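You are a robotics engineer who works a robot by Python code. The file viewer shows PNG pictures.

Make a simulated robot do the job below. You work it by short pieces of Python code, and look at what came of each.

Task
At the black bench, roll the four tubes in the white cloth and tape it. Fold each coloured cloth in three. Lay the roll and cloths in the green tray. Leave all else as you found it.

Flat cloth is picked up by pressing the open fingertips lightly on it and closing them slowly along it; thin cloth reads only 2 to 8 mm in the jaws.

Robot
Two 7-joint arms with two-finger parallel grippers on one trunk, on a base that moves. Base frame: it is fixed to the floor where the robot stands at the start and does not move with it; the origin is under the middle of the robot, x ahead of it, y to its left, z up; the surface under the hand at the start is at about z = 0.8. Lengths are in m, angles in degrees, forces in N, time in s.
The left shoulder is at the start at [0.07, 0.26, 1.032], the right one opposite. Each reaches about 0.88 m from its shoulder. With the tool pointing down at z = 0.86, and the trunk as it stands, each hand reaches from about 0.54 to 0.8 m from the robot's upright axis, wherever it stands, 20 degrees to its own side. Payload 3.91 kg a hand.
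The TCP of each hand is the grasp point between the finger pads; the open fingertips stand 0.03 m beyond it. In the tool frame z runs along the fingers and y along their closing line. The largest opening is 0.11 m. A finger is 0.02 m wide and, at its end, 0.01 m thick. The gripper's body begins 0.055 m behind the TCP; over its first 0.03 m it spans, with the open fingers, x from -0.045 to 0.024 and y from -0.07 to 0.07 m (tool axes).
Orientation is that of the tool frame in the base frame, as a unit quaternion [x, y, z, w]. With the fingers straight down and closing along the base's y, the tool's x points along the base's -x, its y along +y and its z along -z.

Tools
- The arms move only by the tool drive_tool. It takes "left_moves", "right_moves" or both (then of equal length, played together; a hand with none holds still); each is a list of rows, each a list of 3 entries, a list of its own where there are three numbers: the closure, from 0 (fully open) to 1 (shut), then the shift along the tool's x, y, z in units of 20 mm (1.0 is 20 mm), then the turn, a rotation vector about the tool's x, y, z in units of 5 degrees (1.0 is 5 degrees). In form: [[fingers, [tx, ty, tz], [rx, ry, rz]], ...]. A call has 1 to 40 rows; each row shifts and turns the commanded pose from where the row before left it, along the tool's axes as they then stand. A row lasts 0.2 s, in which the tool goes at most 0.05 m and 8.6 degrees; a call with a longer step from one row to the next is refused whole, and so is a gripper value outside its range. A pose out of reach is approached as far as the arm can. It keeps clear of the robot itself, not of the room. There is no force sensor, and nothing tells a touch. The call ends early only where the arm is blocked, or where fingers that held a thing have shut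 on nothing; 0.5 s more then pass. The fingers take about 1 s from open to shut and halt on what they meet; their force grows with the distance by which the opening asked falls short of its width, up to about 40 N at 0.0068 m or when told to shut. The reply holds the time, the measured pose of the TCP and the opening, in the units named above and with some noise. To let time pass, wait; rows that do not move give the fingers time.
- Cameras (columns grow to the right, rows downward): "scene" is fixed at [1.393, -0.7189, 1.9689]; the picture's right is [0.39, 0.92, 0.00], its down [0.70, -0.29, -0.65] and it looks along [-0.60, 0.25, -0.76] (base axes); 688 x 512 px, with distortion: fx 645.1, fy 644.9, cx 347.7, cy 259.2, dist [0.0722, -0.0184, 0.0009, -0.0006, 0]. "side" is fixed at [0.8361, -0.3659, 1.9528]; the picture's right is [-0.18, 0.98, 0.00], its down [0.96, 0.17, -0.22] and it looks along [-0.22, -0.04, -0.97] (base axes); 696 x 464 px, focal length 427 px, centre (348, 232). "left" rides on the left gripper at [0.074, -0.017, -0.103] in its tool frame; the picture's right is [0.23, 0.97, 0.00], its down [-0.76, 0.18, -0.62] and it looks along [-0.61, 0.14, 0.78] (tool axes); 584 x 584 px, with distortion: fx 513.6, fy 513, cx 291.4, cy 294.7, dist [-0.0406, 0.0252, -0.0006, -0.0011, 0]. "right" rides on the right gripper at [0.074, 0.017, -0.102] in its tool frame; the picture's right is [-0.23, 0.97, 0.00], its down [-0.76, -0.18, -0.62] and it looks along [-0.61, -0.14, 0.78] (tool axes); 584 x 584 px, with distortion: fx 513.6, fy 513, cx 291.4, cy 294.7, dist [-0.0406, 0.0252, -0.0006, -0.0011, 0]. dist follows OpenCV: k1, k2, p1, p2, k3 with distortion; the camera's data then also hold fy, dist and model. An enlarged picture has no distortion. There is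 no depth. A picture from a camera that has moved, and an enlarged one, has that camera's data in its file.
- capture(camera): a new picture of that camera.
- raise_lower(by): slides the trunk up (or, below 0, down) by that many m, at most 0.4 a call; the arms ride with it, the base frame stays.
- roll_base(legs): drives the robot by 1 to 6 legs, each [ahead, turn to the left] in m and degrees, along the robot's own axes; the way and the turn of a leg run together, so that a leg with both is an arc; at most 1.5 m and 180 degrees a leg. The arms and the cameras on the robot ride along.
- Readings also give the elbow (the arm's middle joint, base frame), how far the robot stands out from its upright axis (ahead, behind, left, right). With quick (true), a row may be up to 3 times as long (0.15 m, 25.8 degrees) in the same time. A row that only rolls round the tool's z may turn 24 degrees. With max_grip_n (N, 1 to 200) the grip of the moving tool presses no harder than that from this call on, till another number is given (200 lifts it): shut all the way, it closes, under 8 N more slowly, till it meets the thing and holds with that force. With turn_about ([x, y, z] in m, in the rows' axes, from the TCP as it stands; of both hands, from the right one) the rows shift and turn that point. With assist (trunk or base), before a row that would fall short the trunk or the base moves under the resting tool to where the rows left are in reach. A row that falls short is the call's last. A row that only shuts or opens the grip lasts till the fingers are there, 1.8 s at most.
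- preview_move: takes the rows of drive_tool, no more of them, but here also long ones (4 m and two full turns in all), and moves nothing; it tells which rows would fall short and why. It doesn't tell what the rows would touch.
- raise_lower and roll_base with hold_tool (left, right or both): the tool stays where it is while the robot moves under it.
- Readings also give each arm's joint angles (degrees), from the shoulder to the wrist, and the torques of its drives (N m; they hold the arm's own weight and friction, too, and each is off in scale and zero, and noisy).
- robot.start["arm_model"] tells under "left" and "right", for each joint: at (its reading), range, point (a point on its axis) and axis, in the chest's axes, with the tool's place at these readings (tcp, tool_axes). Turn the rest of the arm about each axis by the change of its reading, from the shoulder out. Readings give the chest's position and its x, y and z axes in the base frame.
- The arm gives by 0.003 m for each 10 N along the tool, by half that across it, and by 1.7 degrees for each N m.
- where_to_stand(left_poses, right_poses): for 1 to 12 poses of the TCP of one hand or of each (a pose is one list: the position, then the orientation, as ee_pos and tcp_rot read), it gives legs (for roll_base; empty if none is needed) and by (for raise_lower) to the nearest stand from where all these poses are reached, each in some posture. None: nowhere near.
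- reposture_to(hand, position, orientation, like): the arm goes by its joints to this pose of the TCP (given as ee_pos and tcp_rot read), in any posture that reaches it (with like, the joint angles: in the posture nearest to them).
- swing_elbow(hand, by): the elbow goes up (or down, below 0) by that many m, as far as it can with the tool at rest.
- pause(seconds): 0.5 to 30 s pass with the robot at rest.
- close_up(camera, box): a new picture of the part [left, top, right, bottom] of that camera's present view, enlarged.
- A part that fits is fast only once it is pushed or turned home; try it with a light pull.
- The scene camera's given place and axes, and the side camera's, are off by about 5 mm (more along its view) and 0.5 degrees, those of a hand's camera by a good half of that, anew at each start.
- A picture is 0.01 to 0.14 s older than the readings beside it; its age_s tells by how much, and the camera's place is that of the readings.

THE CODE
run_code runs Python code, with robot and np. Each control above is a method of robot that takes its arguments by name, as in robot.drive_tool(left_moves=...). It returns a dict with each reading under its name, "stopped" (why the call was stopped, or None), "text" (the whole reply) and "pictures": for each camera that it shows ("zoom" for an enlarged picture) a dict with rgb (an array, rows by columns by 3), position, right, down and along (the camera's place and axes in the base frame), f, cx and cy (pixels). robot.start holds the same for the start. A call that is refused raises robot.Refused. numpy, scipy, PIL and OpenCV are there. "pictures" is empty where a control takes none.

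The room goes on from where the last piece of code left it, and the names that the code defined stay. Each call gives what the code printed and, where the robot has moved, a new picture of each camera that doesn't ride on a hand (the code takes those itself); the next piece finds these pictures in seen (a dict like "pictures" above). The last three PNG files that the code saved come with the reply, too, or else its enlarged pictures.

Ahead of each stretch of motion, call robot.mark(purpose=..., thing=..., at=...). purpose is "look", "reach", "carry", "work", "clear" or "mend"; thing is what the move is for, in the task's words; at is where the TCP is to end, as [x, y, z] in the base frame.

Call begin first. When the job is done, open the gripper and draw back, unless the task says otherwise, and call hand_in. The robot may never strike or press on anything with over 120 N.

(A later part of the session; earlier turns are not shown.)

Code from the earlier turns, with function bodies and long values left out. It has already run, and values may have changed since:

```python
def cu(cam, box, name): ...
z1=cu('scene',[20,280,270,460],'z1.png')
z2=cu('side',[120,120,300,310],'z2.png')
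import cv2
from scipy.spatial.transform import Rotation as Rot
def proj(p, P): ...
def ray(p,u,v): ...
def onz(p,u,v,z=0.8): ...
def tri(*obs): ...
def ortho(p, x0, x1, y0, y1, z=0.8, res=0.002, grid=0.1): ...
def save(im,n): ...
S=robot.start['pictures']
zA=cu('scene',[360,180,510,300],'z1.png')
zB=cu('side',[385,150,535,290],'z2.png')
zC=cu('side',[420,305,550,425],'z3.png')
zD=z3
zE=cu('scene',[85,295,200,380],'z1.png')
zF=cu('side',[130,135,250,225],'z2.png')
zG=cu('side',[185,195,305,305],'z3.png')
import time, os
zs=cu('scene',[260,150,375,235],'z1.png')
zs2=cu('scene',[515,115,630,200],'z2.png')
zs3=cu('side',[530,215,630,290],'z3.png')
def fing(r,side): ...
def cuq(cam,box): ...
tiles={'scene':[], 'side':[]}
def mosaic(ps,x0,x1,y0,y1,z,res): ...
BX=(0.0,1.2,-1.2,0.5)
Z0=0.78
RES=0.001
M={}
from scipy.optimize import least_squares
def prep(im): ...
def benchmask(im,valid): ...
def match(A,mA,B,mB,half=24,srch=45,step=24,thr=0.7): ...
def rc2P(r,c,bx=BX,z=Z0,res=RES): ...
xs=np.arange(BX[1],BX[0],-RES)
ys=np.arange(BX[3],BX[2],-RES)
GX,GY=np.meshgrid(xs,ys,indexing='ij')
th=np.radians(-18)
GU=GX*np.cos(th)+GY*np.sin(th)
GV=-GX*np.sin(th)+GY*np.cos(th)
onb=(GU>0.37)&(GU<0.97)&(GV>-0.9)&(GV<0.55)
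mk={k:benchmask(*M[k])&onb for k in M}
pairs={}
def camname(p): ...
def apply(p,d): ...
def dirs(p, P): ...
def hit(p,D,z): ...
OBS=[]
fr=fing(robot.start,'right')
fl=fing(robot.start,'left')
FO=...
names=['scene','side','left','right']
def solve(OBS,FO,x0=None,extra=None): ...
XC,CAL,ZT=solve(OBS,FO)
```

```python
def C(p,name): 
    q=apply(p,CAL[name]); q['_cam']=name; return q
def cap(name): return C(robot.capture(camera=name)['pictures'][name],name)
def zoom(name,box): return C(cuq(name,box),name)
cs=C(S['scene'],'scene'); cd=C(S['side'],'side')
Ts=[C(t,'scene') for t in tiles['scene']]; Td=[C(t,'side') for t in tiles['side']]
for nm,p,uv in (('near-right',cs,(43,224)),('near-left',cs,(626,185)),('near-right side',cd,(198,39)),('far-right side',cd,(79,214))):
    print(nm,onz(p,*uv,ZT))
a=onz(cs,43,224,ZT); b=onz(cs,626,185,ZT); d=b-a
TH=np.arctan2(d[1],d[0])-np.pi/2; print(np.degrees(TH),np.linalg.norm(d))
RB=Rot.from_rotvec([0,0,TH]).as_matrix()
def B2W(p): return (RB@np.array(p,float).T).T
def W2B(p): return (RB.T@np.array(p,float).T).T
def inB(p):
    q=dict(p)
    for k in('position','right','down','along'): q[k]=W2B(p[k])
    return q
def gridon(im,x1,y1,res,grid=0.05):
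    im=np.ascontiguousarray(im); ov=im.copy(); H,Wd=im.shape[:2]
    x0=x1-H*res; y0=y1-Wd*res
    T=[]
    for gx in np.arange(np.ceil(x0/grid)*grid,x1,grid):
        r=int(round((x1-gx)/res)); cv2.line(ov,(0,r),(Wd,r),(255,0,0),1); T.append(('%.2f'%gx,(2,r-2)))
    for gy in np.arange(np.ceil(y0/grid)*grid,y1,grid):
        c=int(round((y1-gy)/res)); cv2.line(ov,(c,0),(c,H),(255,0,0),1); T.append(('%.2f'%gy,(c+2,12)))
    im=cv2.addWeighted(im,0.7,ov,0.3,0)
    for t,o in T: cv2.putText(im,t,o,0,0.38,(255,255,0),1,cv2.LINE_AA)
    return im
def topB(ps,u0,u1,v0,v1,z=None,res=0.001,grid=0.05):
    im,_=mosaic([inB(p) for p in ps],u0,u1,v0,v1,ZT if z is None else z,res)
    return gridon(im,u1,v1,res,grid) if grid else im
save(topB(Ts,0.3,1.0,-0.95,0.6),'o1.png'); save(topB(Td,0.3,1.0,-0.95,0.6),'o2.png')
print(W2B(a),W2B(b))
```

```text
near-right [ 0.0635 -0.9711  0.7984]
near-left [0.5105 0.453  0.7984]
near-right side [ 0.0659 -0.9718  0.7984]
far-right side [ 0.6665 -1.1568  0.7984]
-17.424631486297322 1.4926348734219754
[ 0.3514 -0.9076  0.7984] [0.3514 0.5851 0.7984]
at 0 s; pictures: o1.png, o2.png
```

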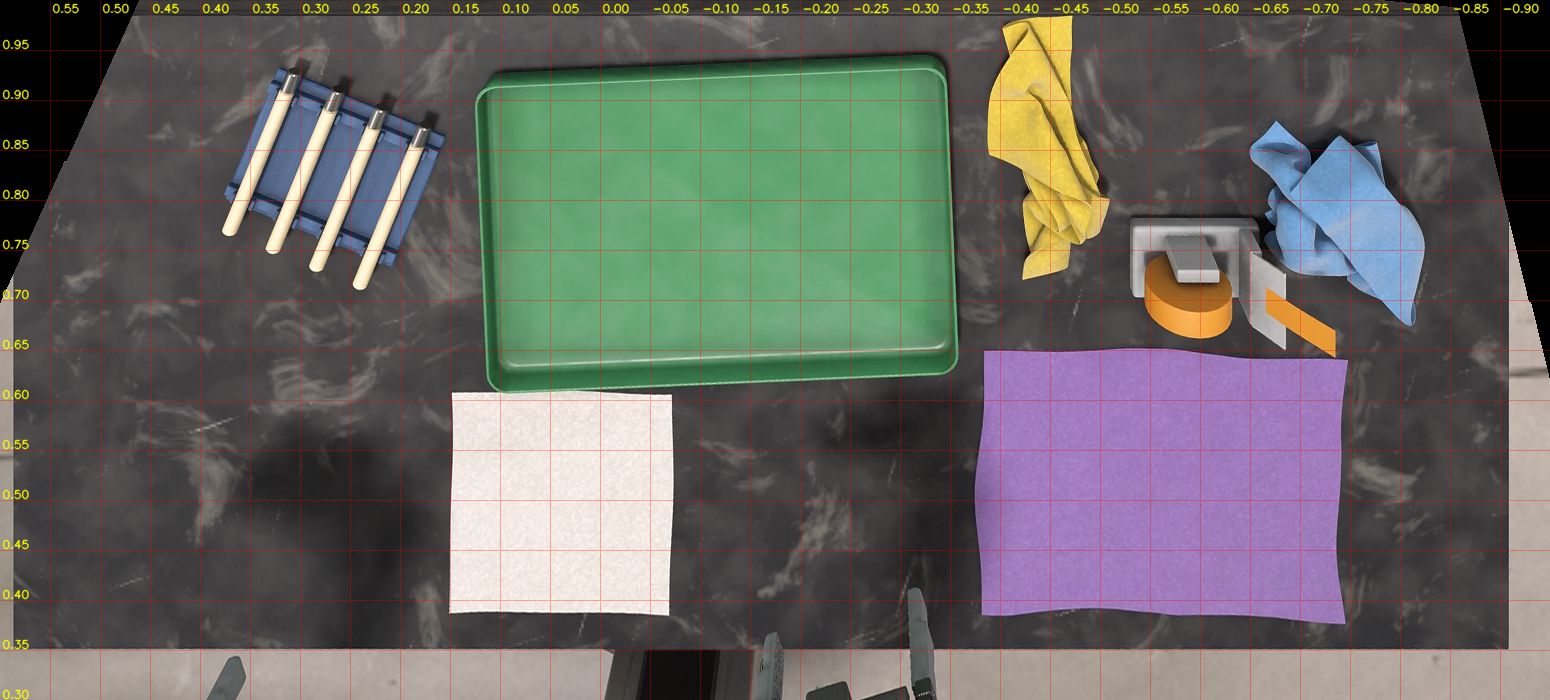

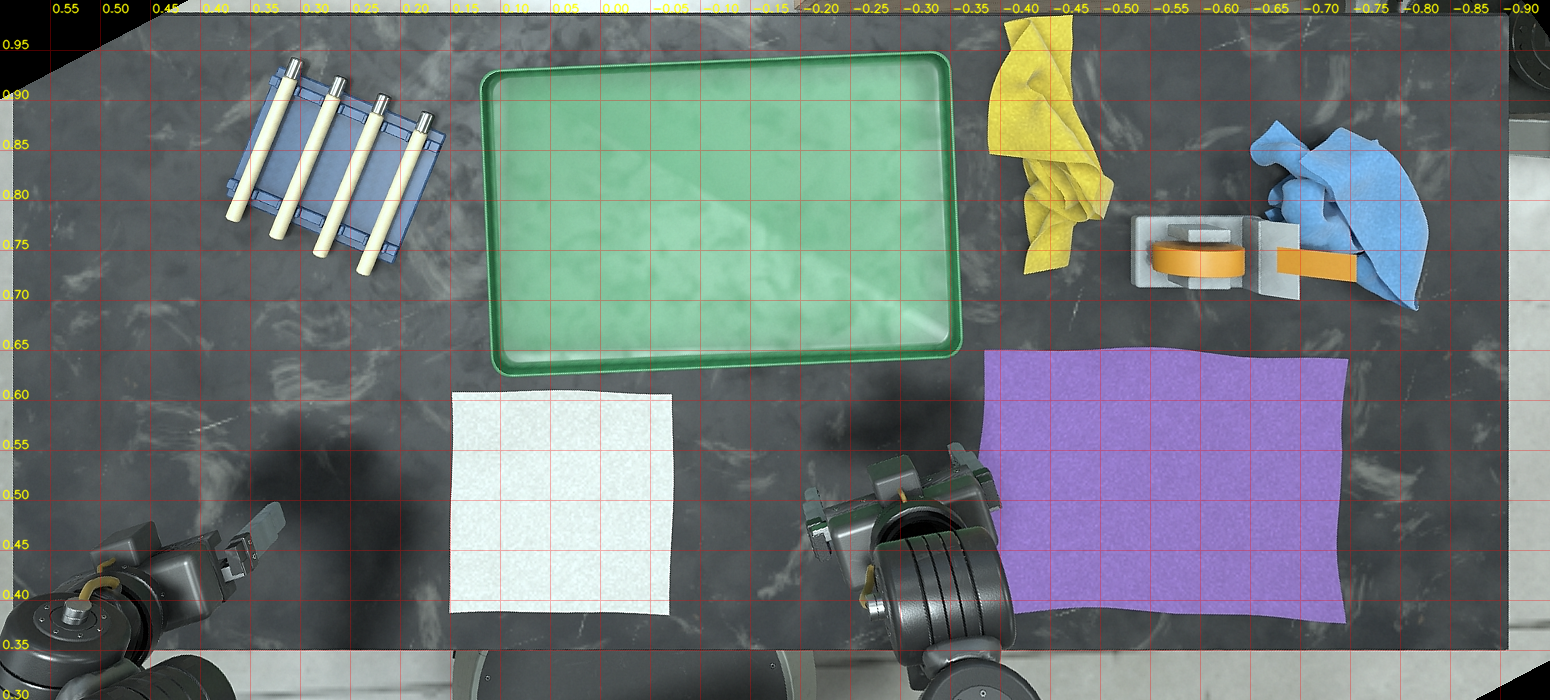

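```python
AM=robot.start['arm_model']
def _prep(side):
    m=AM[side]; ax=np.array(m['axis']); ax/=np.linalg.norm(ax,axis=1,keepdims=True)
    Rt=np.array(m['tool_axes']).T; U,_,Vt=np.linalg.svd(Rt)
    return dict(at=np.radians(m['at']),rg=np.radians(m['range']),pt=np.array(m['point']),ax=ax,tcp=np.array(m['tcp']),R=U@Vt)
KM={s:_prep(s) for s in('left','right')}
def rodr(a,t):
    K=np.array([[0,-a[2],a[1]],[a[2],0,-a[0]],[-a[1],a[0],0]]); return np.eye(3)+np.sin(t)*K+(1-np.cos(t))*K@K
def fk(side,q):
    m=KM[side]; R=np.eye(3); t=np.zeros(3); P=[]; A=[]
    for i in range(7):
        p=m['pt'][i]; a=m['ax'][i]; P.append(R@p+t); A.append(R@a)
        Ri=rodr(a,q[i]-m['at'][i]); t=R@(p-Ri@p)+t; R=R@Ri
    return R@m['tcp']+t,R@m['R'],np.array(P),np.array(A)
def ik(side,p,R,q0,it=60,mid=0.02):
    m=KM[side]; q=np.array(q0,float); lo=m['rg'][:,0]+0.03; hi=m['rg'][:,1]-0.03
    for k in range(it):
        x,Rc,P,A=fk(side,q)
        e=np.r_[p-x,0.2*Rot.from_matrix(R@Rc.T).as_rotvec()]
        if np.linalg.norm(e)<3e-4: return q,np.linalg.norm(e)
        J=np.vstack([np.cross(A,x-P).T,0.2*A.T]); w=np.ones(7)
        for _ in range(3):
            Jw=J*w; dq=w*(Jw.T@np.linalg.solve(Jw@Jw.T+4e-4*np.eye(6),e))
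            blk=((q<=lo+1e-6)&(dq<0))|((q>=hi-1e-6)&(dq>0))
            if not blk.any(): break
            w[blk]=0
        s=np.abs(dq).max(); dq*=min(1,0.3/max(s,1e-9)); q=np.clip(q+dq,lo,hi)
    return q,np.linalg.norm(e)
for s in('left','right'):
    m=KM[s]; print(s,np.linalg.norm(np.diff(np.vstack([m['pt'],m['tcp']]),axis=0),axis=1))
    print(fk(s,np.zeros(7))[2], fk(s,np.zeros(7))[3], fk(s,np.zeros(7))[0],fk(s,np.zeros(7))[1])
RD=np.diag([-1.,1,-1])
def Rdown(yaw=0): return Rot.from_euler('z',yaw,degrees=True).as_matrix()@RD
t0=time.time()
rng=np.random.default_rng(0)
def reach(side,p,R,n=6):
    m=KM[side]
    for k in range(n):
        q0=m['at'] if k==0 else rng.uniform(m['rg'][:,0],m['rg'][:,1])
        q,e=ik(side,p,R,q0,it=40)
        if e<1e-3: return q
for dz in (-0.1,-0.2,-0.3,-0.4):
    print('tcp below chest',dz)
    for x in np.arange(0.8,0.19,-0.1):
        print('%.1f'%x,''.join(' #' if reach('left',np.array([x,y,dz]),RD,4) is not None else ' .' for y in np.arange(0.7,-0.41,-0.1)))
print(time.time()-t0)
```

```text
left [0.0724 0.1135 0.2666 0.2342 0.0775 0.055  0.135 ]
[[ 0.0698  0.1879  0.0001]
 [ 0.0698  0.2603  0.0001]
 [ 0.0698  0.2603 -0.1135]
 [ 0.1008  0.2603 -0.3783]
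 [ 0.0698  0.2603 -0.6104]
 [ 0.0698  0.2603 -0.6879]
 [ 0.0698  0.2603 -0.7429]] [[ 0.     -1.      0.0001]
 [ 1.      0.      0.0001]
 [-0.0001  0.0001  1.    ]
 [-0.0001 -1.      0.0001]
 [ 1.     -0.0001  0.0001]
 [-0.     -1.      0.0001]
 [-0.0002  0.0002  1.    ]] [ 0.0699  0.2603 -0.8779] [[-1.      0.0001  0.0002]
 [ 0.0001  1.     -0.0002]
 [-0.0002 -0.0002 -1.    ]]
right [0.0723 0.1135 0.2667 0.2342 0.0775 0.055  0.135 ]
[[ 0.0698 -0.1877  0.0001]
 [ 0.0698 -0.26    0.0001]
 [ 0.0698 -0.26   -0.1134]
 [ 0.1009 -0.26   -0.3783]
 [ 0.0699 -0.26   -0.6104]
 [ 0.0699 -0.26   -0.6879]
 [ 0.07   -0.26   -0.7429]] [[ 0.     -1.      0.0001]
 [-1.     -0.0001 -0.0002]
 [ 0.0002 -0.0001 -1.    ]
 [-0.     -1.      0.0001]
 [-1.     -0.     -0.0002]
 [ 0.     -1.      0.0001]
 [ 0.0002 -0.     -1.    ]] [ 0.0701 -0.26   -0.8779] [[-1.      0.0001  0.0002]
 [ 0.0001  1.     -0.    ]
 [-0.0002 -0.     -1.    ]]
tcp below chest -0.1
0.8  . . . . . . . . . . . .
0.7  . . . . . . # . . . . .
0.6  . . # # # # # # . . . .
0.5  # # # # # # . . . . . .
0.4  # # # # . . . # . . . .
0.3  . . . . . . . . . . . .
0.2  # # . . . . . . . . . .
tcp below chest -0.2
0.8  . . . . . . . . . . . .
0.7  . . # # # # # # . . . .
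0.6  # # # # # # # # . . . .
0.5  # # # # # # # # # . . .
0.4  . # # # . . . . . . . .
0.3  # # # . . . . . . . . .
0.2  # # . . . . . # . . . .
tcp below chest -0.3
0.8  . . . . . . . . . . . .
0.7  . . # . # # # . . . . .
0.6  . # # # # # # # . . . .
0.5  # # # # # # . . # . . .
0.4  # # # # . . . # . . . .
0.3  # # # . . . # . # . . .
0.2  # # # . . . . . . . . .
tcp below chest -0.4
0.8  . . . . . . . . . . . .
0.7  . . . . . # . . . . . .
0.6  . # # # # # # # . . . .
0.5  # # # # # # # # # . . .
0.4  # # # # # . . . . . . .
0.3  # # # # . # . . . . . .
0.2  # # # . . . . . . . . .
15.558709859848022
at 0 s; pictures: none, as the robot has not moved
```

```python
import shutil; print(shutil.which('gcc'),shutil.which('cc'))
try:
    import numba; print('numba')
except Exception as e: print(e)
y1=zoom('scene',[170,322,285,408]); y2=zoom('scene',[170,368,285,454]); b1=zoom('scene',[28,322,143,412])
def up(im,s=2): return cv2.resize(im,None,fx=s,fy=s,interpolation=cv2.INTER_CUBIC)
save(up(y1['rgb'][:,120:560]),'z1.png'); save(up(y2['rgb'][:,120:560]),'z2.png'); save(up(b1['rgb'][:,60:620]),'z3.png')
```

```text
None None
No module named 'numba'
at 0 s; pictures: z1.png, z2.png, z3.png
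```

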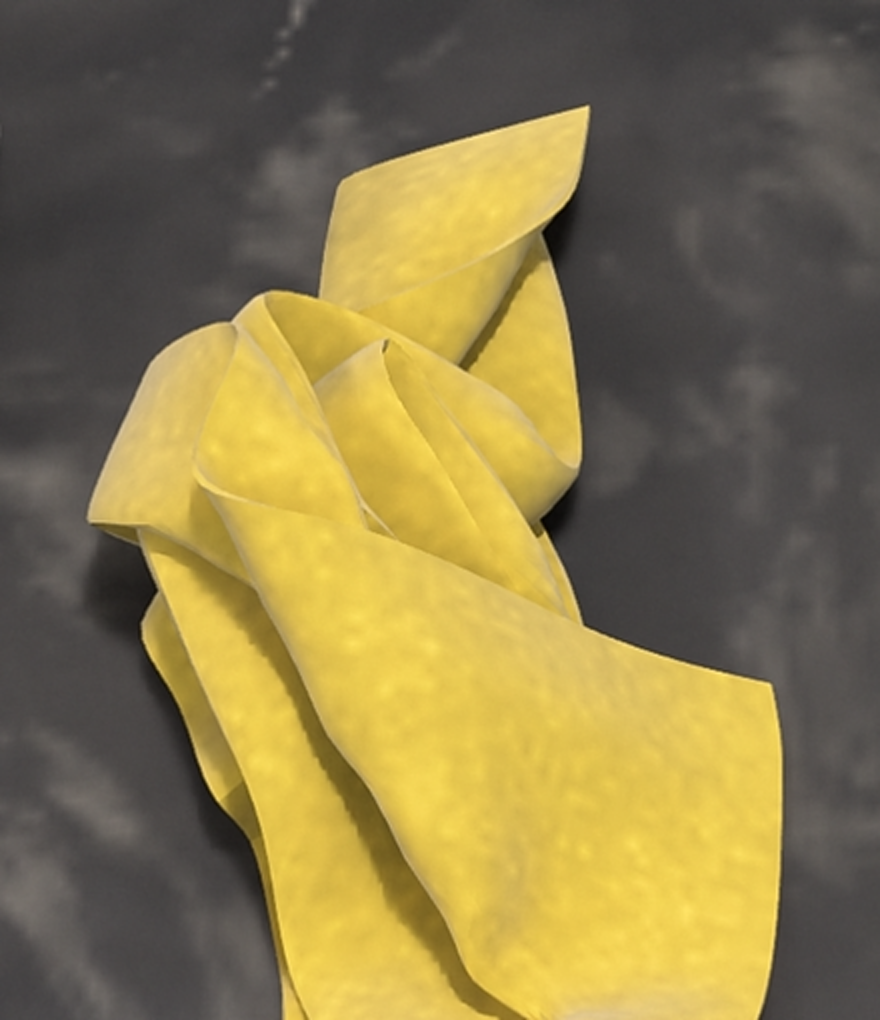

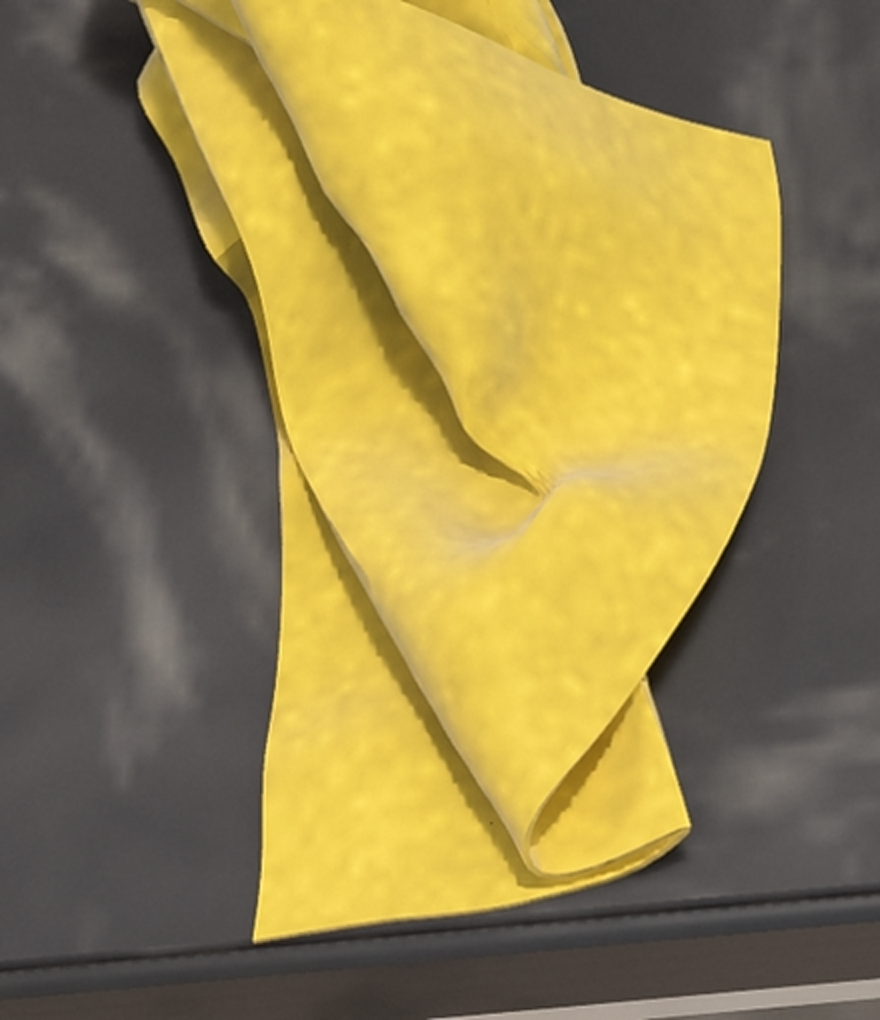

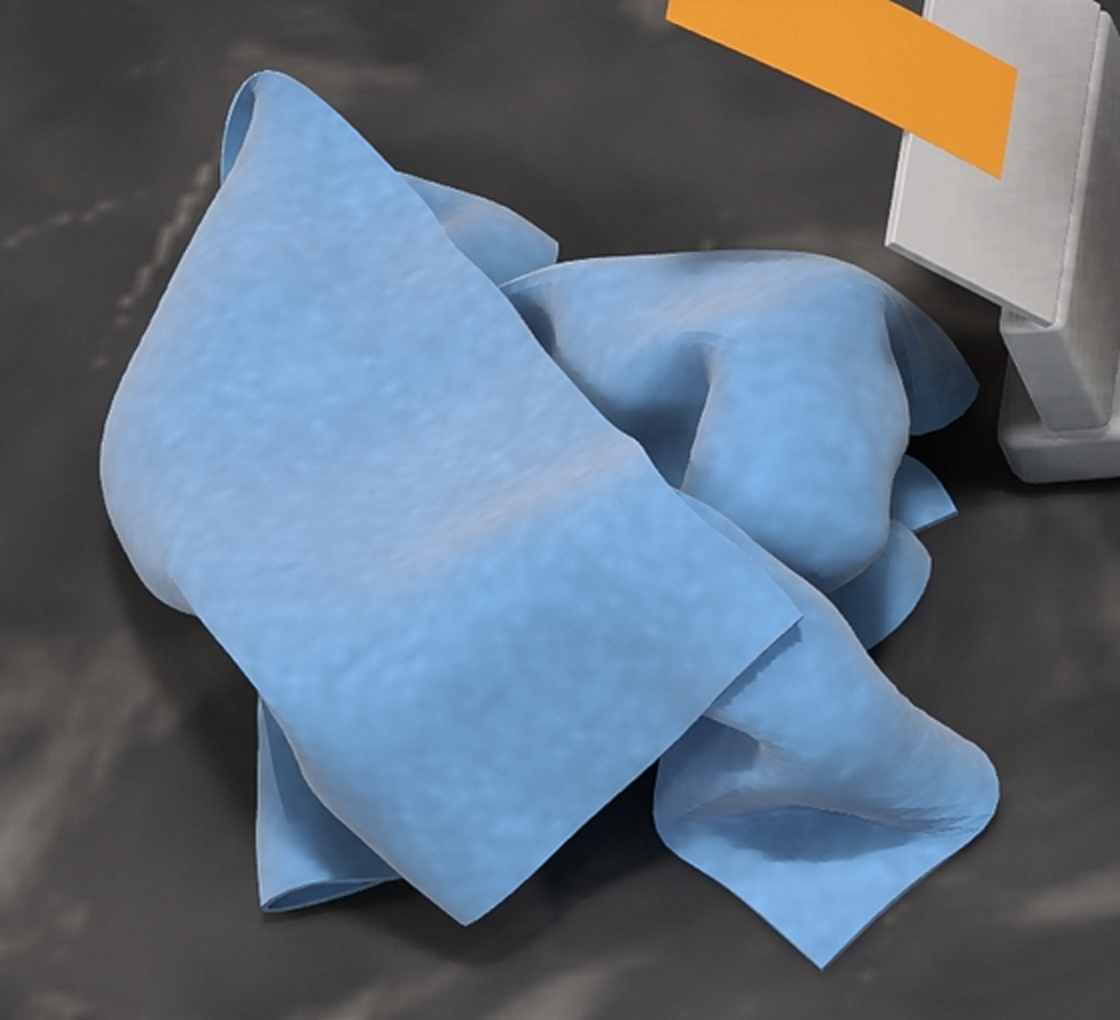

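```python
def fkb(side,Q):
    m=KM[side]; N=len(Q); R=np.tile(np.eye(3),(N,1,1)); t=np.zeros((N,3)); P=np.zeros((N,7,3)); A=np.zeros((N,7,3))
    for i in range(7):
        p=m['pt'][i]; a=m['ax'][i]; P[:,i]=R@p+t; A[:,i]=R@a
        K=np.array([[0,-a[2],a[1]],[a[2],0,-a[0]],[-a[1],a[0],0]]); d=(Q[:,i]-m['at'][i])[:,None,None]
        Ri=np.eye(3)+np.sin(d)*K+(1-np.cos(d))*(K@K)
        t=np.einsum('nij,nj->ni',R,p-Ri@p)+t; R=R@Ri
    return R@m['tcp']+t,R@m['R'],P,A
def ikb(side,Pt,Rt,Q0,it=40,marg=0.05,pull=0.15):
    m=KM[side]; Q=np.array(Q0,float); lo=m['rg'][:,0]+marg; hi=m['rg'][:,1]-marg; mid=(lo+hi)/2; hw=(hi-lo)/2
    for k in range(it):
        x,Rc,P,A=fkb(side,Q)
        e=np.hstack([Pt-x,0.2*Rot.from_matrix(Rt@Rc.transpose(0,2,1)).as_rotvec()])
        J=np.concatenate([np.cross(A,x[:,None]-P),0.2*A],2).transpose(0,2,1)
        s=(Q-mid)/hw; g=-pull*s**5*(k<it-6)
        w=np.ones_like(Q)
        for _ in range(2):
            Jw=J*w[:,None]; gw=g*w
            lam=np.linalg.solve(Jw@Jw.transpose(0,2,1)+2e-4*np.eye(6),(e-np.einsum('nij,nj->ni',Jw,gw))[...,None])
            dq=(Jw.transpose(0,2,1)@lam)[...,0]+gw
            w=w*~(((Q<=lo+1e-6)&(dq<0))|((Q>=hi-1e-6)&(dq>0)))
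        dq*=np.minimum(1,0.35/np.maximum(np.abs(dq).max(1,keepdims=True),1e-9)); Q=np.clip(Q+dq,lo,hi)
    x,Rc,P,A=fkb(side,Q)
    e=np.hstack([Pt-x,0.2*Rot.from_matrix(Rt@Rc.transpose(0,2,1)).as_rotvec()])
    return Q,np.linalg.norm(e,axis=1),P
def seeds(side):
    s=1 if side=='left' else -1
    return np.radians([[30,20,0,60,0,-80,0],[60,50,-60*s,80,-50*s,-30,40*s],[110,20,-120*s,70,-50*s,50,100*s],[20,80,-80*s,80,-70*s,0,0],[140,0,-140*s,80,-30*s,60,150*s]])
def reachb(side,Pt,Rt):
    Pt=np.array(Pt); N=len(Pt); Rt=np.broadcast_to(Rt,(N,3,3)); sd=seeds(side); ns=len(sd)
    Q,e,P=ikb(side,np.repeat(Pt,ns,0),np.repeat(Rt,ns,0),np.tile(sd,(N,1)))
    m=KM[side]; mg=np.degrees(np.minimum(Q-m['rg'][:,0],m['rg'][:,1]-Q).min(1)); mg[e>1.5e-3]=-1
    mg=mg.reshape(N,ns); b=mg.argmax(1)
    return mg.max(1),Q.reshape(N,ns,7)[np.arange(N),b]
xs_=np.arange(0.8,0.24,-0.05); ys_=np.arange(0.6,-0.41,-0.1)
t0=time.time(); rows={}
for dz in (-0.2,-0.3,-0.4,-0.5,-0.58):
    Pt=np.array([[x,y,dz] for x in xs_ for y in ys_]); mg,Q=reachb('left',Pt,RD); mg=mg.reshape(len(xs_),-1)
    rows[dz]=[''.join('%3d'%v if v>0 else '  .' for v in r) for r in mg]
for i,x in enumerate(xs_): print('%.2f'%x,' |'.join(rows[d][i] for d in rows))
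print(time.time()-t0)
```

```text
0.80   .  .  .  .  .  .  .  .  .  .  . |  .  .  .  .  .  .  .  .  .  .  . |  .  .  .  .  .  .  .  .  .  .  . |  .  .  .  .  .  .  .  .  .  .  . |  .  .  .  .  .  .  .  .  .  .  .
0.75   .  .  .  9 10  .  .  .  .  .  . |  .  .  . 13  9  .  .  .  .  .  . |  .  .  .  .  .  .  .  .  .  .  . |  .  .  .  .  .  .  .  .  .  .  . |  .  .  .  .  .  .  .  .  .  .  .
0.70   .  6  7  5  5  5  3  .  .  .  . |  . 20  8 11  9  9  2  .  .  .  . |  .  . 26 21 21 12  .  .  .  .  . |  .  .  .  .  .  .  .  .  .  .  . |  .  .  .  .  .  .  .  .  .  .  .
0.65   5  4  6  8  8  7  2  .  .  .  . | 19 13 10 10  9  8  3  .  .  .  . |  . 20 14 13 12 12  6  .  .  .  . |  .  . 32 26 22 15  .  .  .  .  . |  .  .  .  .  .  .  .  .  .  .  .
0.60   2  5  7  9  9  9  6  .  .  .  . | 12 10 11 11 11  9  6  .  .  .  . | 21 15 15 14 12 10  8  .  .  .  . |  . 29 21 19 19 15  8  .  .  .  . |  .  . 33 26 21 16  .  .  .  .  .
0.55   2  5  7 10 10  4  2  .  .  .  . |  9 10 11 11 11  7  6  .  .  .  . | 16 16 15 14 12 10  7  .  .  .  . | 31 23 21 18 15 15 12  .  .  .  . |  . 38 31 25 22 22  9  .  .  .  .
0.50   2  3  7 10  2  .  .  .  .  .  . |  8  9 10 12  4  .  .  .  .  .  . | 16 16 15 14 12  5  4  3  .  .  . | 26 24 21 18 15 12 10  .  .  .  . | 32 31 28 25 21 18 15  .  .  .  .
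0.45  21 19  6  5  .  .  .  .  .  .  . |  6  7 10  9  .  .  .  .  .  .  . | 17 16 15 14  3  .  .  .  .  .  . | 28 25 22 18 14 10 12  5  .  .  . | 35 33 30 25 22 18 14  4  .  .  .
0.40  25 23 15  .  .  .  .  .  .  .  . |  3  5  9  .  .  .  .  .  .  .  . | 18 16 15 10  .  .  .  .  .  .  . | 30 28 23 18 10  7  9  6  .  .  . | 38 36 31 25 21 21 15  7  .  .  .
0.35  27 17  5  .  .  .  .  .  .  .  . |  2  2  7  .  .  .  .  .  .  .  . | 20 17 14  2  .  .  .  .  .  .  . | 34 31 24 18  6  6  7  9  .  .  . | 43 40 34 26 21 21 18  8  .  .  .
0.30  27  9  .  .  .  .  .  .  .  .  . | 13  2  .  .  .  .  .  .  .  .  . | 23 19 11  .  .  .  .  .  .  .  . | 39 35 27 15  7  6  6  9  .  .  . | 48 45 38 27 22 21 21 11  .  .  .
0.25  21  3  .  .  .  .  .  .  .  .  . | 24  6  .  .  .  .  .  .  .  .  . | 33 17  4  .  .  .  .  .  .  .  . | 46 31 21 11  9  7  6  8  .  .  . | 54 45 35 30 24 22 21 14  .  .  .
1.2064383029937744
at 0 s; pictures: none, as the robot has not moved
```

```python
a=zoom('scene',[344,340,688,512]); b=zoom('scene',[0,380,344,512]); c=zoom('side',[340,20,620,230])
def bright(im,g=0.6): return (255*(im/255.)**g).astype(np.uint8)
save(bright(a['rgb']),'z1.png'); save(bright(b['rgb']),'z2.png'); save(bright(c['rgb']),'z3.png')
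```

```text
at 0 s; pictures: z1.png, z2.png, z3.png
```

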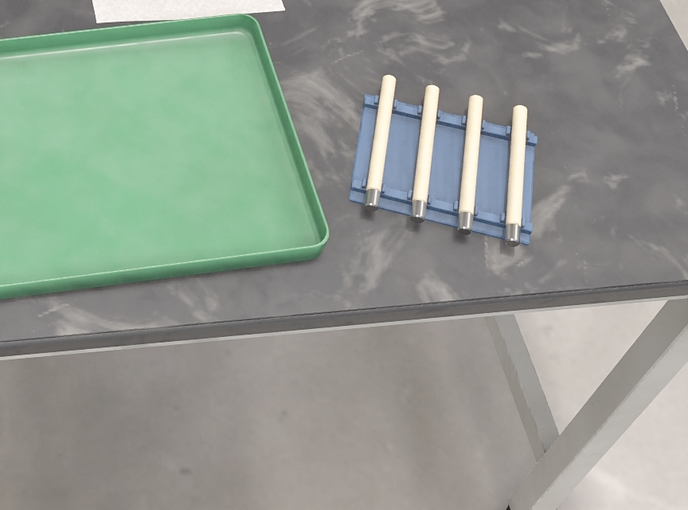

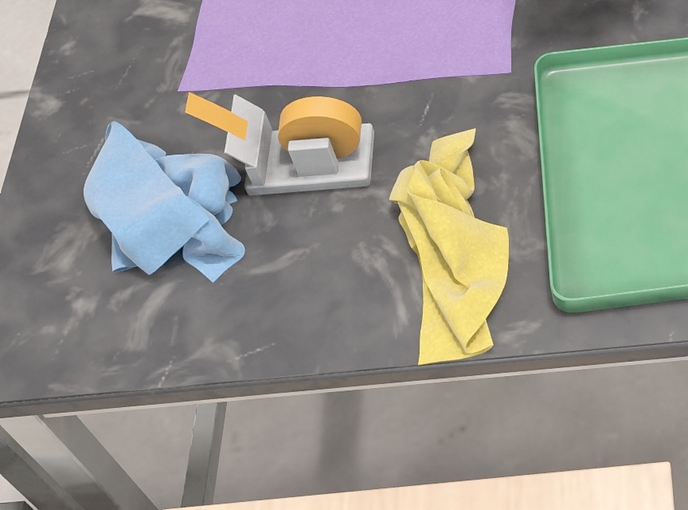

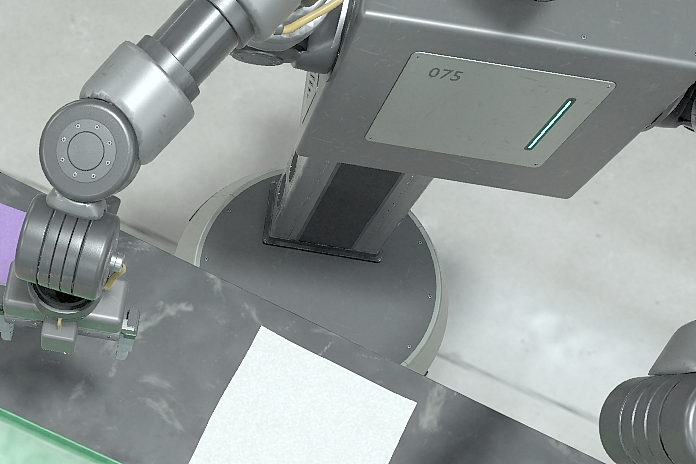

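```python
def triB(*obs):
    X,e=tri(*obs); return W2B(X),e
cA,cE,cD,c1=[C(z,'scene') for z in (zA,zE,zD,z1)]; cB,cC,cF,cG,c2=[C(z,'side') for z in (zB,zC,zF,zG,z2)]
TP=[]
for a_,b_ in [((76,110),(273,123)),((64,168),(246,163)),((241,254),(360,238)),((249,195),(384,202))]:
    X,e=triB((cE,*a_),(cF,*b_)); TP.append(X); print('tape',X,e)
TP=np.array(TP); te=(TP[0]+TP[1])/2; tb=(TP[2]+TP[3])/2; print(te,tb,np.linalg.norm(te-tb),np.degrees(np.arctan2((te-tb)[2],-(te-tb)[1])))
for a_,b_ in [((209,117),(376,142)),((181,287),(303,255)),((269,329),(369,283))]: print('plate',*triB((cE,*a_),(cF,*b_)))
for a_,b_ in [((114,133),(285,58)),((473,112),(518,173)),((553,390),(410,401)),((161,416),(170,276))]: print('white',*triB((cA,*a_),(cB,*b_)))
# tube centre lines from the cream-coloured pixels in both cameras
def tubelines(p):
    hsv=cv2.cvtColor(p['rgb'],cv2.COLOR_RGB2HSV); m=((hsv[...,2]>170)&(p['rgb'][...,0].astype(int)-p['rgb'][...,2]>8)).astype(np.uint8)
    m=cv2.morphologyEx(m,cv2.MORPH_CLOSE,np.ones((5,5))); n,lab,st,ce=cv2.connectedComponentsWithStats(m); out=[]
    for i in range(1,n):
        if st[i,4]>2500:
            pts=np.argwhere(lab==i)[:,::-1].astype(float); c=pts.mean(0); d=np.linalg.svd(pts-c,full_matrices=False)[2][0]; s=(pts-c)@d
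            out.append((c+d*s.min(),c+d*s.max(),st[i,4]/(s.max()-s.min())))
    return sorted(out,key=lambda t:t[0][0]+t[1][0])
La,Lb=tubelines(cD),tubelines(cC)
for la,lb in zip(La,Lb):
    o,d1=ray(cD,*la[0]); _,d2=ray(cD,*la[1]); n=np.cross(d1,d2); E=[]
    for uv in lb[:2]:
        o2,d=ray(cC,*uv); E.append(W2B(o2+d*((o-o2)@n)/(d@n)))
    print(E, 'dia',la[2]/cD['f']*np.linalg.norm(B2W(E[0])-o), lb[2]/cC['f']*((B2W(E[0])-o2)@cC['along']))
for a_,b_,c_,d_ in [((227,129),(370,83),(194,361),(189,251)),((304,147),(418,137),(278,383),(236,308)),((383,165),(467,193),(362,403),(285,365)),((462,183),(517,249),(448,425),(335,424))]:
    print(triB((cD,*a_),(cC,*b_)),triB((cD,*c_),(cC,*d_)))
print('column',[onz(c,263,243,z) for z in (0.15,0.2,0.3)] if isinstance(c,dict) else '')
for z in (0.79,0.81,0.82,0.83,0.84): pass
save(np.vstack([topB(Ts,0.58,0.98,-0.4,0.42,z=0.823),topB(Td,0.58,0.98,-0.4,0.42,z=0.823)]),'o1.png')
```

```text
tape [ 0.7383 -0.6847  0.9216] [0.0001, 0.0001]
tape [ 0.7625 -0.6847  0.9224] [0.0001, 0.0001]
tape [ 0.7618 -0.6422  0.8652] [0.0, 0.0]
tape [ 0.7394 -0.6411  0.8676] [0.0005, 0.0005]
[ 0.7504 -0.6847  0.922 ] [ 0.7506 -0.6417  0.8664] 0.07030980624343626 52.268918874814425
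plate [ 0.716  -0.6541  0.883 ] [0.0001, 0.0001]
plate [ 0.7854 -0.6546  0.8822] [0.0, 0.0]
plate [ 0.7777 -0.6365  0.842 ] [0.0002, 0.0002]
white [ 0.3857 -0.0678  0.7987] [0.0004, 0.0004]
white [0.3867 0.1519 0.7969] [0.0001, 0.0001]
white [0.6081 0.1491 0.798 ] [0.0005, 0.0005]
white [ 0.6055 -0.0706  0.7977] [0.0, 0.0]
[array([0.73  , 0.2316, 0.8234]), array([0.8698, 0.1752, 0.8165])] dia 0.014391195887944599 0.013043374144668546
[array([0.7477, 0.2738, 0.8246]), array([0.8875, 0.2176, 0.8182])] dia 0.015028009852893291 0.012208481169635887
[array([0.7653, 0.3161, 0.8254]), array([0.9044, 0.2609, 0.8178])] dia 0.01519334359897474 0.011649720445536683
[array([0.7833, 0.3577, 0.828 ]), array([0.9228, 0.3044, 0.8141])] dia 0.015222838639375288 0.011593855496437608
(array([0.7322, 0.2308, 0.8225]), [0.0004, 0.0004]) (array([0.8857, 0.1692, 0.8176]), [0.0006, 0.0006])
(array([0.7494, 0.2732, 0.8221]), [0.0004, 0.0004]) (array([0.9037, 0.2118, 0.8172]), [0.0002, 0.0002])
(array([0.7675, 0.3157, 0.8229]), [0.0004, 0.0004]) (array([0.9208, 0.2543, 0.8176]), [0.0003, 0.0003])
(array([0.7849, 0.3581, 0.8231]), [0.0002, 0.0002]) (array([0.9385, 0.2974, 0.8171]), [0.0005, 0.0005])
column [array([-0.1075, -0.0984,  0.15  ]), array([-0.0813, -0.1057,  0.2   ]), array([-0.029 , -0.1204,  0.3   ])]
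at 0 s; pictures: o1.png
```

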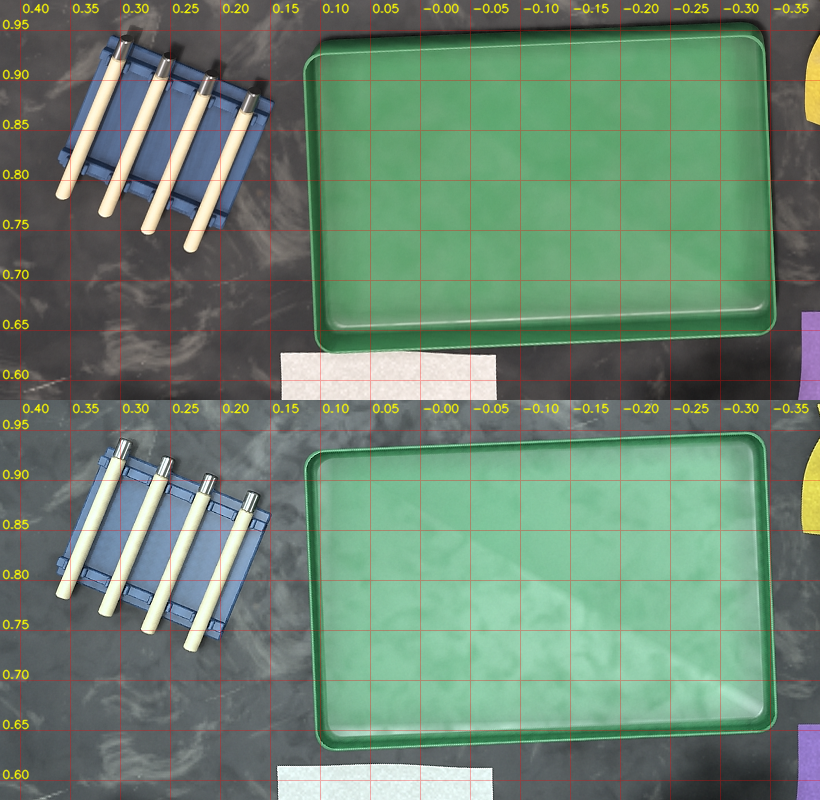

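```python
def Rx(a): return Rot.from_euler('x',a,degrees=True).as_matrix()
def Ry(a): return Rot.from_euler('y',a,degrees=True).as_matrix()
def Rz(a): return Rot.from_euler('z',a,degrees=True).as_matrix()
def ori(yaw=0,fwd=0,left=0,spin=0):
    # bench axes: fingers lean forward (+u) by fwd, then to the left (+v) by left, all turned by yaw; spin about the tool's own axis first
    return Rz(yaw)@Rx(left)@Ry(-fwd)@Rz(spin)@RD
def feas(stand,side,poses):
    ub,vb,ph,zc=stand; Rr=Rz(ph)
    Pt=np.array([Rr.T@(np.array(p)-[ub,vb,zc]) for p,_ in poses]); Rt=np.array([Rr.T@R for _,R in poses])
    return reachb(side,Pt,Rt)
TUB=[np.array(x) for x in ((0.809,0.1998),(0.8265,0.2425),(0.844,0.285),(0.8617,0.3277))]
tubeP=[((*TUB[0],0.845),ori(-21.8,15)),((*TUB[3],0.845),ori(-21.8,15)),((0.497,0.08,0.835),ori(0,15)),((0.497,0.02,0.835),ori(0,15))]
def flapP(u,f): return [((u,-0.055,0.83),ori(0,f,0)),((u,0.09,0.84),ori(0,f,-45)),((u,0.135,0.83),ori(0,f,0)),((u,0.06,0.845),ori(0,f,45))]
tapeP=[((0.7505,-0.691,0.93),ori(0,0,38)),((0.7505,-0.73,0.98),ori(0,0,38)),((0.497,0.0,0.86),ori(0,0,55))]
for st in [(0.2,-0.25,0,1.28),(0.2,-0.25,0,1.22),(0.2,-0.25,20,1.25),(0.2,-0.25,-15,1.25),(0.18,-0.1,0,1.28),(0.18,-0.1,15,1.28),(0.18,-0.1,-30,1.25),(0.18,0,0,1.3),(0.17,0,0,1.25),(0.2,-0.2,10,1.25),(0.2,-0.3,20,1.25)]:
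    print(st,'tubes',feas(st,'left',tubeP)[0].round(0),'Lfar',feas(st,'left',flapP(0.595,0))[0].round(0),'Rnear',feas(st,'right',flapP(0.40,0))[0].round(0),'Lnear',feas(st,'left',flapP(0.40,0))[0].round(0),'Rfar',feas(st,'right',flapP(0.595,0))[0].round(0),'tape',feas(st,'right',tapeP)[0].round(0))
```

```text
(0.2, -0.25, 0, 1.28) tubes [32. 17.  8.  7.] Lfar [-1. 46. 18. -1.] Rnear [-1. -1. -1.  5.] Lnear [ 3. 23.  6. -1.] Rfar [-1. -1. -1.  3.] tape [-1. -1. 10.]
(0.2, -0.25, 0, 1.22) tubes [26. 30. -1. -1.] Lfar [-1. 38. 14. -1.] Rnear [-1. -1. -1.  3.] Lnear [-1. 14. -1. -1.] Rfar [-1. -1. -1.  3.] tape [-1. -1. -1.]
(0.2, -0.25, 20, 1.25) tubes [23. -1. 16.  6.] Lfar [12. 33. 16. -1.] Rnear [-1. -1. -1. 10.] Lnear [-1. 27. 12. -1.] Rfar [-1. -1. -1. -1.] tape [ 3.  5. -1.]
(0.2, -0.25, -15, 1.25) tubes [34. 32. -1. -1.] Lfar [-1. 34. 20. -1.] Rnear [-1. -1. -1. -1.] Lnear [-1. 18. -1. -1.] Rfar [-1. -1. -1. -1.] tape [3. 3. 4.]
(0.18, -0.1, 0, 1.28) tubes [28. 33. 11.  9.] Lfar [-1. 39.  9. -1.] Rnear [-1. -1. -1. 15.] Lnear [-1. 13.  3. -1.] Rfar [ 3. -1. -1. -1.] tape [-1. -1. -1.]
(0.18, -0.1, 15, 1.28) tubes [28. -1. 11. 10.] Lfar [ 7. 39. 13. -1.] Rnear [-1. -1.  3. -1.] Lnear [-1. 20. -1. -1.] Rfar [-1. -1. -1. -1.] tape [ 4.  3. -1.]
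(0.18, -0.1, -30, 1.25) tubes [37. 41. -1. -1.] Lfar [-1. 19. -1. -1.] Rnear [-1. -1. -1. -1.] Lnear [-1.  5. -1. -1.] Rfar [-1. -1. -1. -1.] tape [-1. -1. -1.]
(0.18, 0, 0, 1.3) tubes [27. 31. 11.  9.] Lfar [ 7. 40.  3. -1.] Rnear [-1. -1.  4. -1.] Lnear [-1. 16.  3. -1.] Rfar [ 3. -1. -1. -1.] tape [-1. -1. -1.]
(0.17, 0, 0, 1.25) tubes [24. 27. -1. -1.] Lfar [-1. 33. -1. -1.] Rnear [-1. -1. -1.  7.] Lnear [-1.  8. -1. -1.] Rfar [-1. -1. -1. -1.] tape [-1. -1. -1.]
(0.2, -0.2, 10, 1.25) tubes [27. 12.  7.  6.] Lfar [-1. 40. 15. -1.] Rnear [-1. -1. -1.  8.] Lnear [-1. 16. -1. -1.] Rfar [-1. -1. -1. -1.] tape [-1. -1. -1.]
(0.2, -0.3, 20, 1.25) tubes [27. -1. 19. 13.] Lfar [13. 31. 16. -1.] Rnear [-1. -1. -1.  7.] Lnear [-1. 33. 16. -1.] Rfar [ 4. -1. -1.  8.] tape [-1. -1. -1.]
at 0 s; pictures: none, as the robot has not moved
```

```python
def seeds(side):
    s=1 if side=='left' else -1
    return np.radians([[30,20,0,60,0,-80,0],[10,10,-20*s,60,0,-60,0],[60,50,-60*s,80,-50*s,-30,40*s],[110,20,-120*s,70,-50*s,50,100*s],[20,80,-80*s,80,-70*s,0,0],[140,0,-140*s,80,-30*s,60,150*s],[20,0,30*s,70,40*s,-70,0],[-10,30,-40*s,80,-30*s,-50,-60*s]])
def show(st,side,poses): return ' '.join('%2d'%m if m>0 else ' .' for m in feas(st,side,poses)[0])
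tl=[-60,-45,-30,-15,0,15,30,45,60]
for st in [(0.2,-0.25,45,1.40),(0.2,-0.25,45,1.32),(0.2,-0.25,25,1.40),(0.2,-0.25,0,1.40),(0.15,0,0,1.40),(0.1,0,17,1.36)]:
    print(st)
    for side,u in (('left',0.40),('right',0.595),('left',0.595),('right',0.40)):
        for f in (0,20):
            print('  ',side.ljust(5),u,'f',f,'|',' | '.join(show(st,side,[((u,v,0.835),ori(0,f,t)) for t in tl]) for v in (-0.055,0.07,0.135)))
```

```text
(0.2, -0.25, 45, 1.4)
   left  0.4 f 0 | 35 34 29 20 18 14  6  .  . | 32 31 29 24 18 19 14  6  . | 18 30 28 25 20 22 19 12  4
   left  0.4 f 20 | 46 47 45 41 39 30 17  6  2 | 46 49 49 46 42 42 29 16 11 | 42 47 47 47 46 44 39 23 18
   right 0.595 f 0 |  .  8  .  7 19 14 25 31 30 |  .  .  .  9 12 13 18 25 25 |  .  .  .  .  7 10 15 21 21
   right 0.595 f 20 |  2  8  .  9 22 36 30 29 26 |  .  .  2 12 18 22 23 24 23 |  .  .  .  .  9 14 17 20 19
   left  0.595 f 0 |  .  .  .  .  .  .  .  .  . |  .  .  2  5  7  7  6  .  . |  .  .  .  6  9 10  9  3  .
   left  0.595 f 20 | 12 18 19 17 14 11  7  .  . |  . 17 23 24 23 21 18 12  4 |  .  . 21 25 25 25 22 18 10
   right 0.4 f 0 |  .  .  .  5 18 29 29 28 25 |  .  .  .  2  8 13 18 21 21 |  .  .  .  .  2  7 13 17 16
   right 0.4 f 20 |  .  .  .  2 11 20 21 24 22 |  .  .  .  2 10 15 16 15 15 |  .  .  .  .  .  6 10 10 10
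(0.2, -0.25, 45, 1.32)
   left  0.4 f 0 | 37 32 26 17  9  .  .  .  . | 33 30 27 21 14  6  .  .  . | 31 28 26 22 16  9  6  .  .
   left  0.4 f 20 | 45 37 31 27 25 16  4  2  2 | 50 46 38 32 25 26 17  9  9 | 47 45 43 37 32 29 25 13 14
   right 0.595 f 0 |  .  .  .  .  4 16  2 32 34 |  .  .  .  3 11 12  8 23 28 |  .  .  .  4  8  8 11 20 25
   right 0.595 f 20 |  .  .  .  .  8 23 28 28 29 |  .  .  .  4 13 26 26 26 26 |  .  .  .  7 14 18 20 22 23
   left  0.595 f 0 |  6  8  8  5  .  .  .  .  . |  .  9 11 11  9  9 10  8  . |  .  . 10 11 12 12 14 13  7
   left  0.595 f 20 | 24 25 23 19 14 13 10  4  . | 25 29 30 28 25 21 22 18 11 | 20 27 31 31 29 26 25 23 17
   right 0.4 f 0 |  .  .  .  .  3 19 24 24 27 |  .  .  .  .  9 15 20 23 23 |  .  .  .  .  .  7 13 18 20
   right 0.4 f 20 |  .  .  .  .  .  8 10 23 29 |  .  .  .  .  5 14 22 14 18 |  .  .  .  .  3 10 14 12 13
(0.2, -0.25, 25, 1.4)
   left  0.4 f 0 | 50 46 39 25 19 11  .  .  . | 46 43 39 31 19 18  9  .  . | 41 40 38 33 23 21 15  5  2
   left  0.4 f 20 | 50 41 34 31 31 23  8  3  . | 59 48 40 33 30 31 20 15 10 | 58 55 45 38 33 32 28 21 16
   right 0.595 f 0 |  .  .  .  9 12 11 17 26 26 |  .  .  .  .  .  5 10 14 15 |  .  .  .  .  .  .  2  7  6
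   right 0.595 f 20 |  .  .  6 14 20 23 24 24 23 |  .  .  .  .  .  7 12 15 14 |  .  .  .  .  .  .  3  7  7
   left  0.595 f 0 | 30 34 32 24 15 17 15 10  . | 21 37 32 27 20 23 20 15 12 |  . 26 31 28 22 25 25 22 16
   left  0.595 f 20 | 43 45 43 39 33 28 24 16 10 | 48 52 52 48 41 41 35 25 17 | 36 50 52 49 44 43 41 31 22
   right 0.4 f 0 |  .  .  .  8 14 19 23 24 23 |  .  .  .  .  .  4 10 14 15 |  .  .  .  .  .  .  2  7  8
   right 0.4 f 20 |  .  .  .  8 16 21 20 22 21 |  .  .  .  .  .  3  7  9 11 |  .  .  .  .  .  .  .  2  2
(0.2, -0.25, 0, 1.4)
   left  0.4 f 0 | 46 36 29 25 24 12  .  .  . | 55 44 34 28 25 23 10  .  . | 55 51 40 32 28 26 18  4  2
   left  0.4 f 20 | 43 34 28 23 24 16  7  2  . | 52 41 32 26 23 24 20 13  7 | 57 48 38 30 27 26 26 20 13
   right 0.595 f 0 |  .  .  .  .  .  .  7 10 11 |  .  .  .  .  .  .  .  .  . |  .  .  .  .  .  .  .  .  .
   right 0.595 f 20 |  .  .  .  .  .  6 11 14 14 |  .  .  .  .  .  .  .  .  . |  .  .  .  .  .  .  .  .  .
   left  0.595 f 0 | 56 55 46 32 18 13  5  .  . | 53 54 47 38 25 17 11  4  . | 48 51 46 39 29 20 16  9  .
   left  0.595 f 20 | 58 50 43 40 39 27 14  4  . | 59 56 48 42 39 39 25 12  6 | 59 62 54 47 42 41 33 19 12
   right 0.4 f 0 |  .  .  .  .  2  9 13 17 18 |  .  .  .  .  .  .  .  3  5 |  .  .  .  .  .  .  .  .  .
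   right 0.4 f 20 |  .  .  .  .  4 11 15 18 18 |  .  .  .  .  .  .  .  .  4 |  .  .  .  .  .  .  .  .  .
(0.15, 0, 0, 1.4)
   left  0.4 f 0 | 46 44 37 18 19  8  .  .  . | 48 40 35 21 19  6  .  .  . | 47 39 33 29 20  8  .  .  .
   left  0.4 f 20 | 45 43 39 33 23 11  .  .  . | 43 36 31 31 26 11  .  .  . | 43 35 30 27 29 14  2  .  .
   right 0.595 f 0 |  .  7 10 15 16  8 12 20 20 |  .  .  .  3  6  7 13 23 23 |  .  .  .  .  .  5  9 13 15
   right 0.595 f 20 |  7  9 15 26 30 25 30 33 33 |  .  .  2 11 16 18 20 22 23 |  .  .  .  .  7 12 15 17 17
   left  0.595 f 0 | 36 34 30 22 11  5  .  .  . | 50 50 39 25 17 15  9  6  . | 56 52 41 28 20 14  8  2  3
   left  0.595 f 20 | 39 38 34 28 20 13  5  .  . | 54 54 52 46 36 26 15 10  7 | 59 55 50 48 37 28 16  7  2
   right 0.4 f 0 |  .  .  .  6 18 15 24 28 28 |  .  .  .  8 18 17 17 28 30 |  .  .  .  3 10 13 15 21 22
   right 0.4 f 20 |  .  .  . 11 26 32 32 33 35 |  .  .  2 11 23 29 28 26 25 |  .  .  .  6 14 20 22 23 21
(0.1, 0, 17, 1.36)
   left  0.4 f 0 | 32 29 22 10  8  4  .  .  . | 47 45 30 15 11  3  .  .  . | 53 46 34 19 11  4  .  .  .
   left  0.4 f 20 | 36 34 29 22 16  9  2  .  . | 47 40 36 37 26 13  .  .  . | 47 39 34 33 29 15  3  .  .
   right 0.595 f 0 |  3  .  .  6 12 11 19 23 25 |  .  6  6  9 16  8  3 22 24 |  .  .  2  9 10  8 12 24 27
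   right 0.595 f 20 |  .  .  6 16 29 23 34 34 33 |  .  6  8 16 27 25 25 31 31 |  .  .  9 16 20 21 22 26 26
   left  0.595 f 0 |  5  4  .  .  .  .  .  .  . | 21 22 20 13  4  .  .  .  . | 26 29 27 22 13  9  5  .  .
   left  0.595 f 20 | 19 18 14  7  .  .  .  .  . | 34 34 30 25 18 12  7  .  . | 40 40 38 33 26 20 16 10  .
   right 0.4 f 0 |  .  .  .  . 12 18 25 30 31 |  .  .  .  . 11 19 14 33 33 |  .  .  .  . 12 15 10 29 29
   right 0.4 f 20 |  .  .  .  4 19 21 21 27 33 |  .  .  .  . 15 30 31 29 28 |  .  .  .  4 15 30 28 26 25
at 0 s; pictures: none, as the robot has not moved
```

```python
def tapeR(e,al,flip=1):
    t=np.array([0,-np.cos(np.radians(e)),np.sin(np.radians(e))]); n=np.array([0,t[2],-t[1]])
    z=np.sin(np.radians(al))*np.array([1.,0,0])-np.cos(np.radians(al))*t
    y=flip*n; return np.stack([np.cross(y,z),y,z],1)
TE=np.array([0.7505,-0.6847,0.922]); TD=np.array([0,-np.cos(np.radians(52)),np.sin(np.radians(52))])
for st in [(0.2,-0.25,45,1.40),(0.2,-0.25,45,1.32),(0.2,-0.25,30,1.36),(0.2,-0.3,45,1.38),(0.2,-0.3,30,1.38),(0.2,-0.25,15,1.36),(0.2,-0.25,0,1.32),(0.2,-0.2,45,1.36)]:
    print(st)
    for fl in (1,-1):
        pk=[(TE-0.015*TD-0.03*tapeR(52,al,fl)[:,2],tapeR(52,al,fl)) for al in (-15,0,15,30,45,60,90)]
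        ap=[(np.array([0.497,0.02,0.86])-0.03*tapeR(35,al,fl)[:,2],tapeR(35,al,fl)) for al in (-15,0,15,30,45,60,90)]
        print('   flip',fl,'pick',show(st,'right',pk),'| apply',show(st,'right',ap))
for st in [(0.2,-0.25,0,1.40),(0.2,-0.25,0,1.34),(0.2,-0.25,-10,1.36),(0.2,-0.25,0,1.30),(0.2,-0.2,0,1.36),(0.2,-0.2,0,1.32),(0.2,-0.1,0,1.36),(0.2,-0.1,-20,1.36),(0.2,-0.05,-15,1.36),(0.2,-0.1,-30,1.36)]:
    print(st,[show(st,'left',[((*TUB[0],0.845),ori(-21.8,f)),((*TUB[3],0.845),ori(-21.8,f)),((0.497,0.08,0.835),ori(0,f)),((0.497,0.02,0.835),ori(0,f))]) for f in (0,10,20)])
```

```text
(0.2, -0.25, 45, 1.4)
   flip 1 pick 36 12  9 14 21 26 25 | apply 32 27 26 21 13  2  .
   flip -1 pick 38 21 14 11 13 10 24 | apply 45 40 41 27 16  2  .
(0.2, -0.25, 45, 1.32)
   flip 1 pick  2  .  2  8 15 24 20 | apply 30 25 25 21 12  2  .
   flip -1 pick  9  2  2  7 14 15 19 | apply 30 25 26 24 14  3  .
(0.2, -0.25, 30, 1.36)
   flip 1 pick 22 21 18 21 26 31 30 | apply 32 26 24 20 12  2  .
   flip -1 pick 25 24 22 25 20 13 30 | apply 42 40 38 26 15  2  .
(0.2, -0.3, 45, 1.38)
   flip 1 pick 15  7 10 15 22 25 22 | apply 29 26 25 19  9  .  .
   flip -1 pick 23 27 17 13 16 11 20 | apply 46 42 37 24 11  .  .
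(0.2, -0.3, 30, 1.38)
   flip 1 pick 21 25 21 23 29 32 30 | apply 25 21 21 15  6  .  .
   flip -1 pick 24 28 23 41 28 17 30 | apply 35 36 31 21  9  .  .
(0.2, -0.25, 15, 1.36)
   flip 1 pick  . 19 27 28 31 41 38 | apply 25 20 20 16  9  .  .
   flip -1 pick 18 22 33 40 48 41 39 | apply 29 31 29 22 12  .  .
(0.2, -0.25, 0, 1.32)
   flip 1 pick  2 18 20 26 32 42 41 | apply 13 14 15 13  7  .  .
   flip -1 pick  2 22 23 33 47 44 44 | apply 16 20 20 16  9  .  .
(0.2, -0.2, 45, 1.36)
   flip 1 pick 30 11  3  7 15 23 25 | apply 31 27 27 25 18  7  .
   flip -1 pick 30 13  4  6 12 10 25 | apply 32 27 29 27 20  8  .
(0.2, -0.25, 0, 1.4) ['30  . 28 21', '38  . 31 30', '44  . 29 27']
(0.2, -0.25, 0, 1.34) ['28  . 21  9', '32  . 20 18', '43  . 18 16']
(0.2, -0.25, -10, 1.36) ['26  . 23 15', '37  . 20 18', '50  8 19 17']
(0.2, -0.25, 0, 1.3) ['19  . 15  .', '28  . 12 11', '39 14 10  9']
(0.2, -0.2, 0, 1.36) ['32  . 17 12', '34  . 22 22', '44  . 20 21']
(0.2, -0.2, 0, 1.32) ['24  .  6  4', '29 14 14 15', '40 31 13 13']
(0.2, -0.1, 0, 1.36) ['29  . 12 11', '30 33 23 20', '41 37 22 25']
(0.2, -0.1, -20, 1.36) ['26 28 17 15', '37 40 15 17', '52 54 15 17']
(0.2, -0.05, -15, 1.36) ['23 27 14 12', '32 36 19 19', '45 49 18 20']
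(0.2, -0.1, -30, 1.36) ['33 35 14 15', '46 50 12 14', '49 58 13 14']
at 0 s; pictures: none, as the robot has not moved
```

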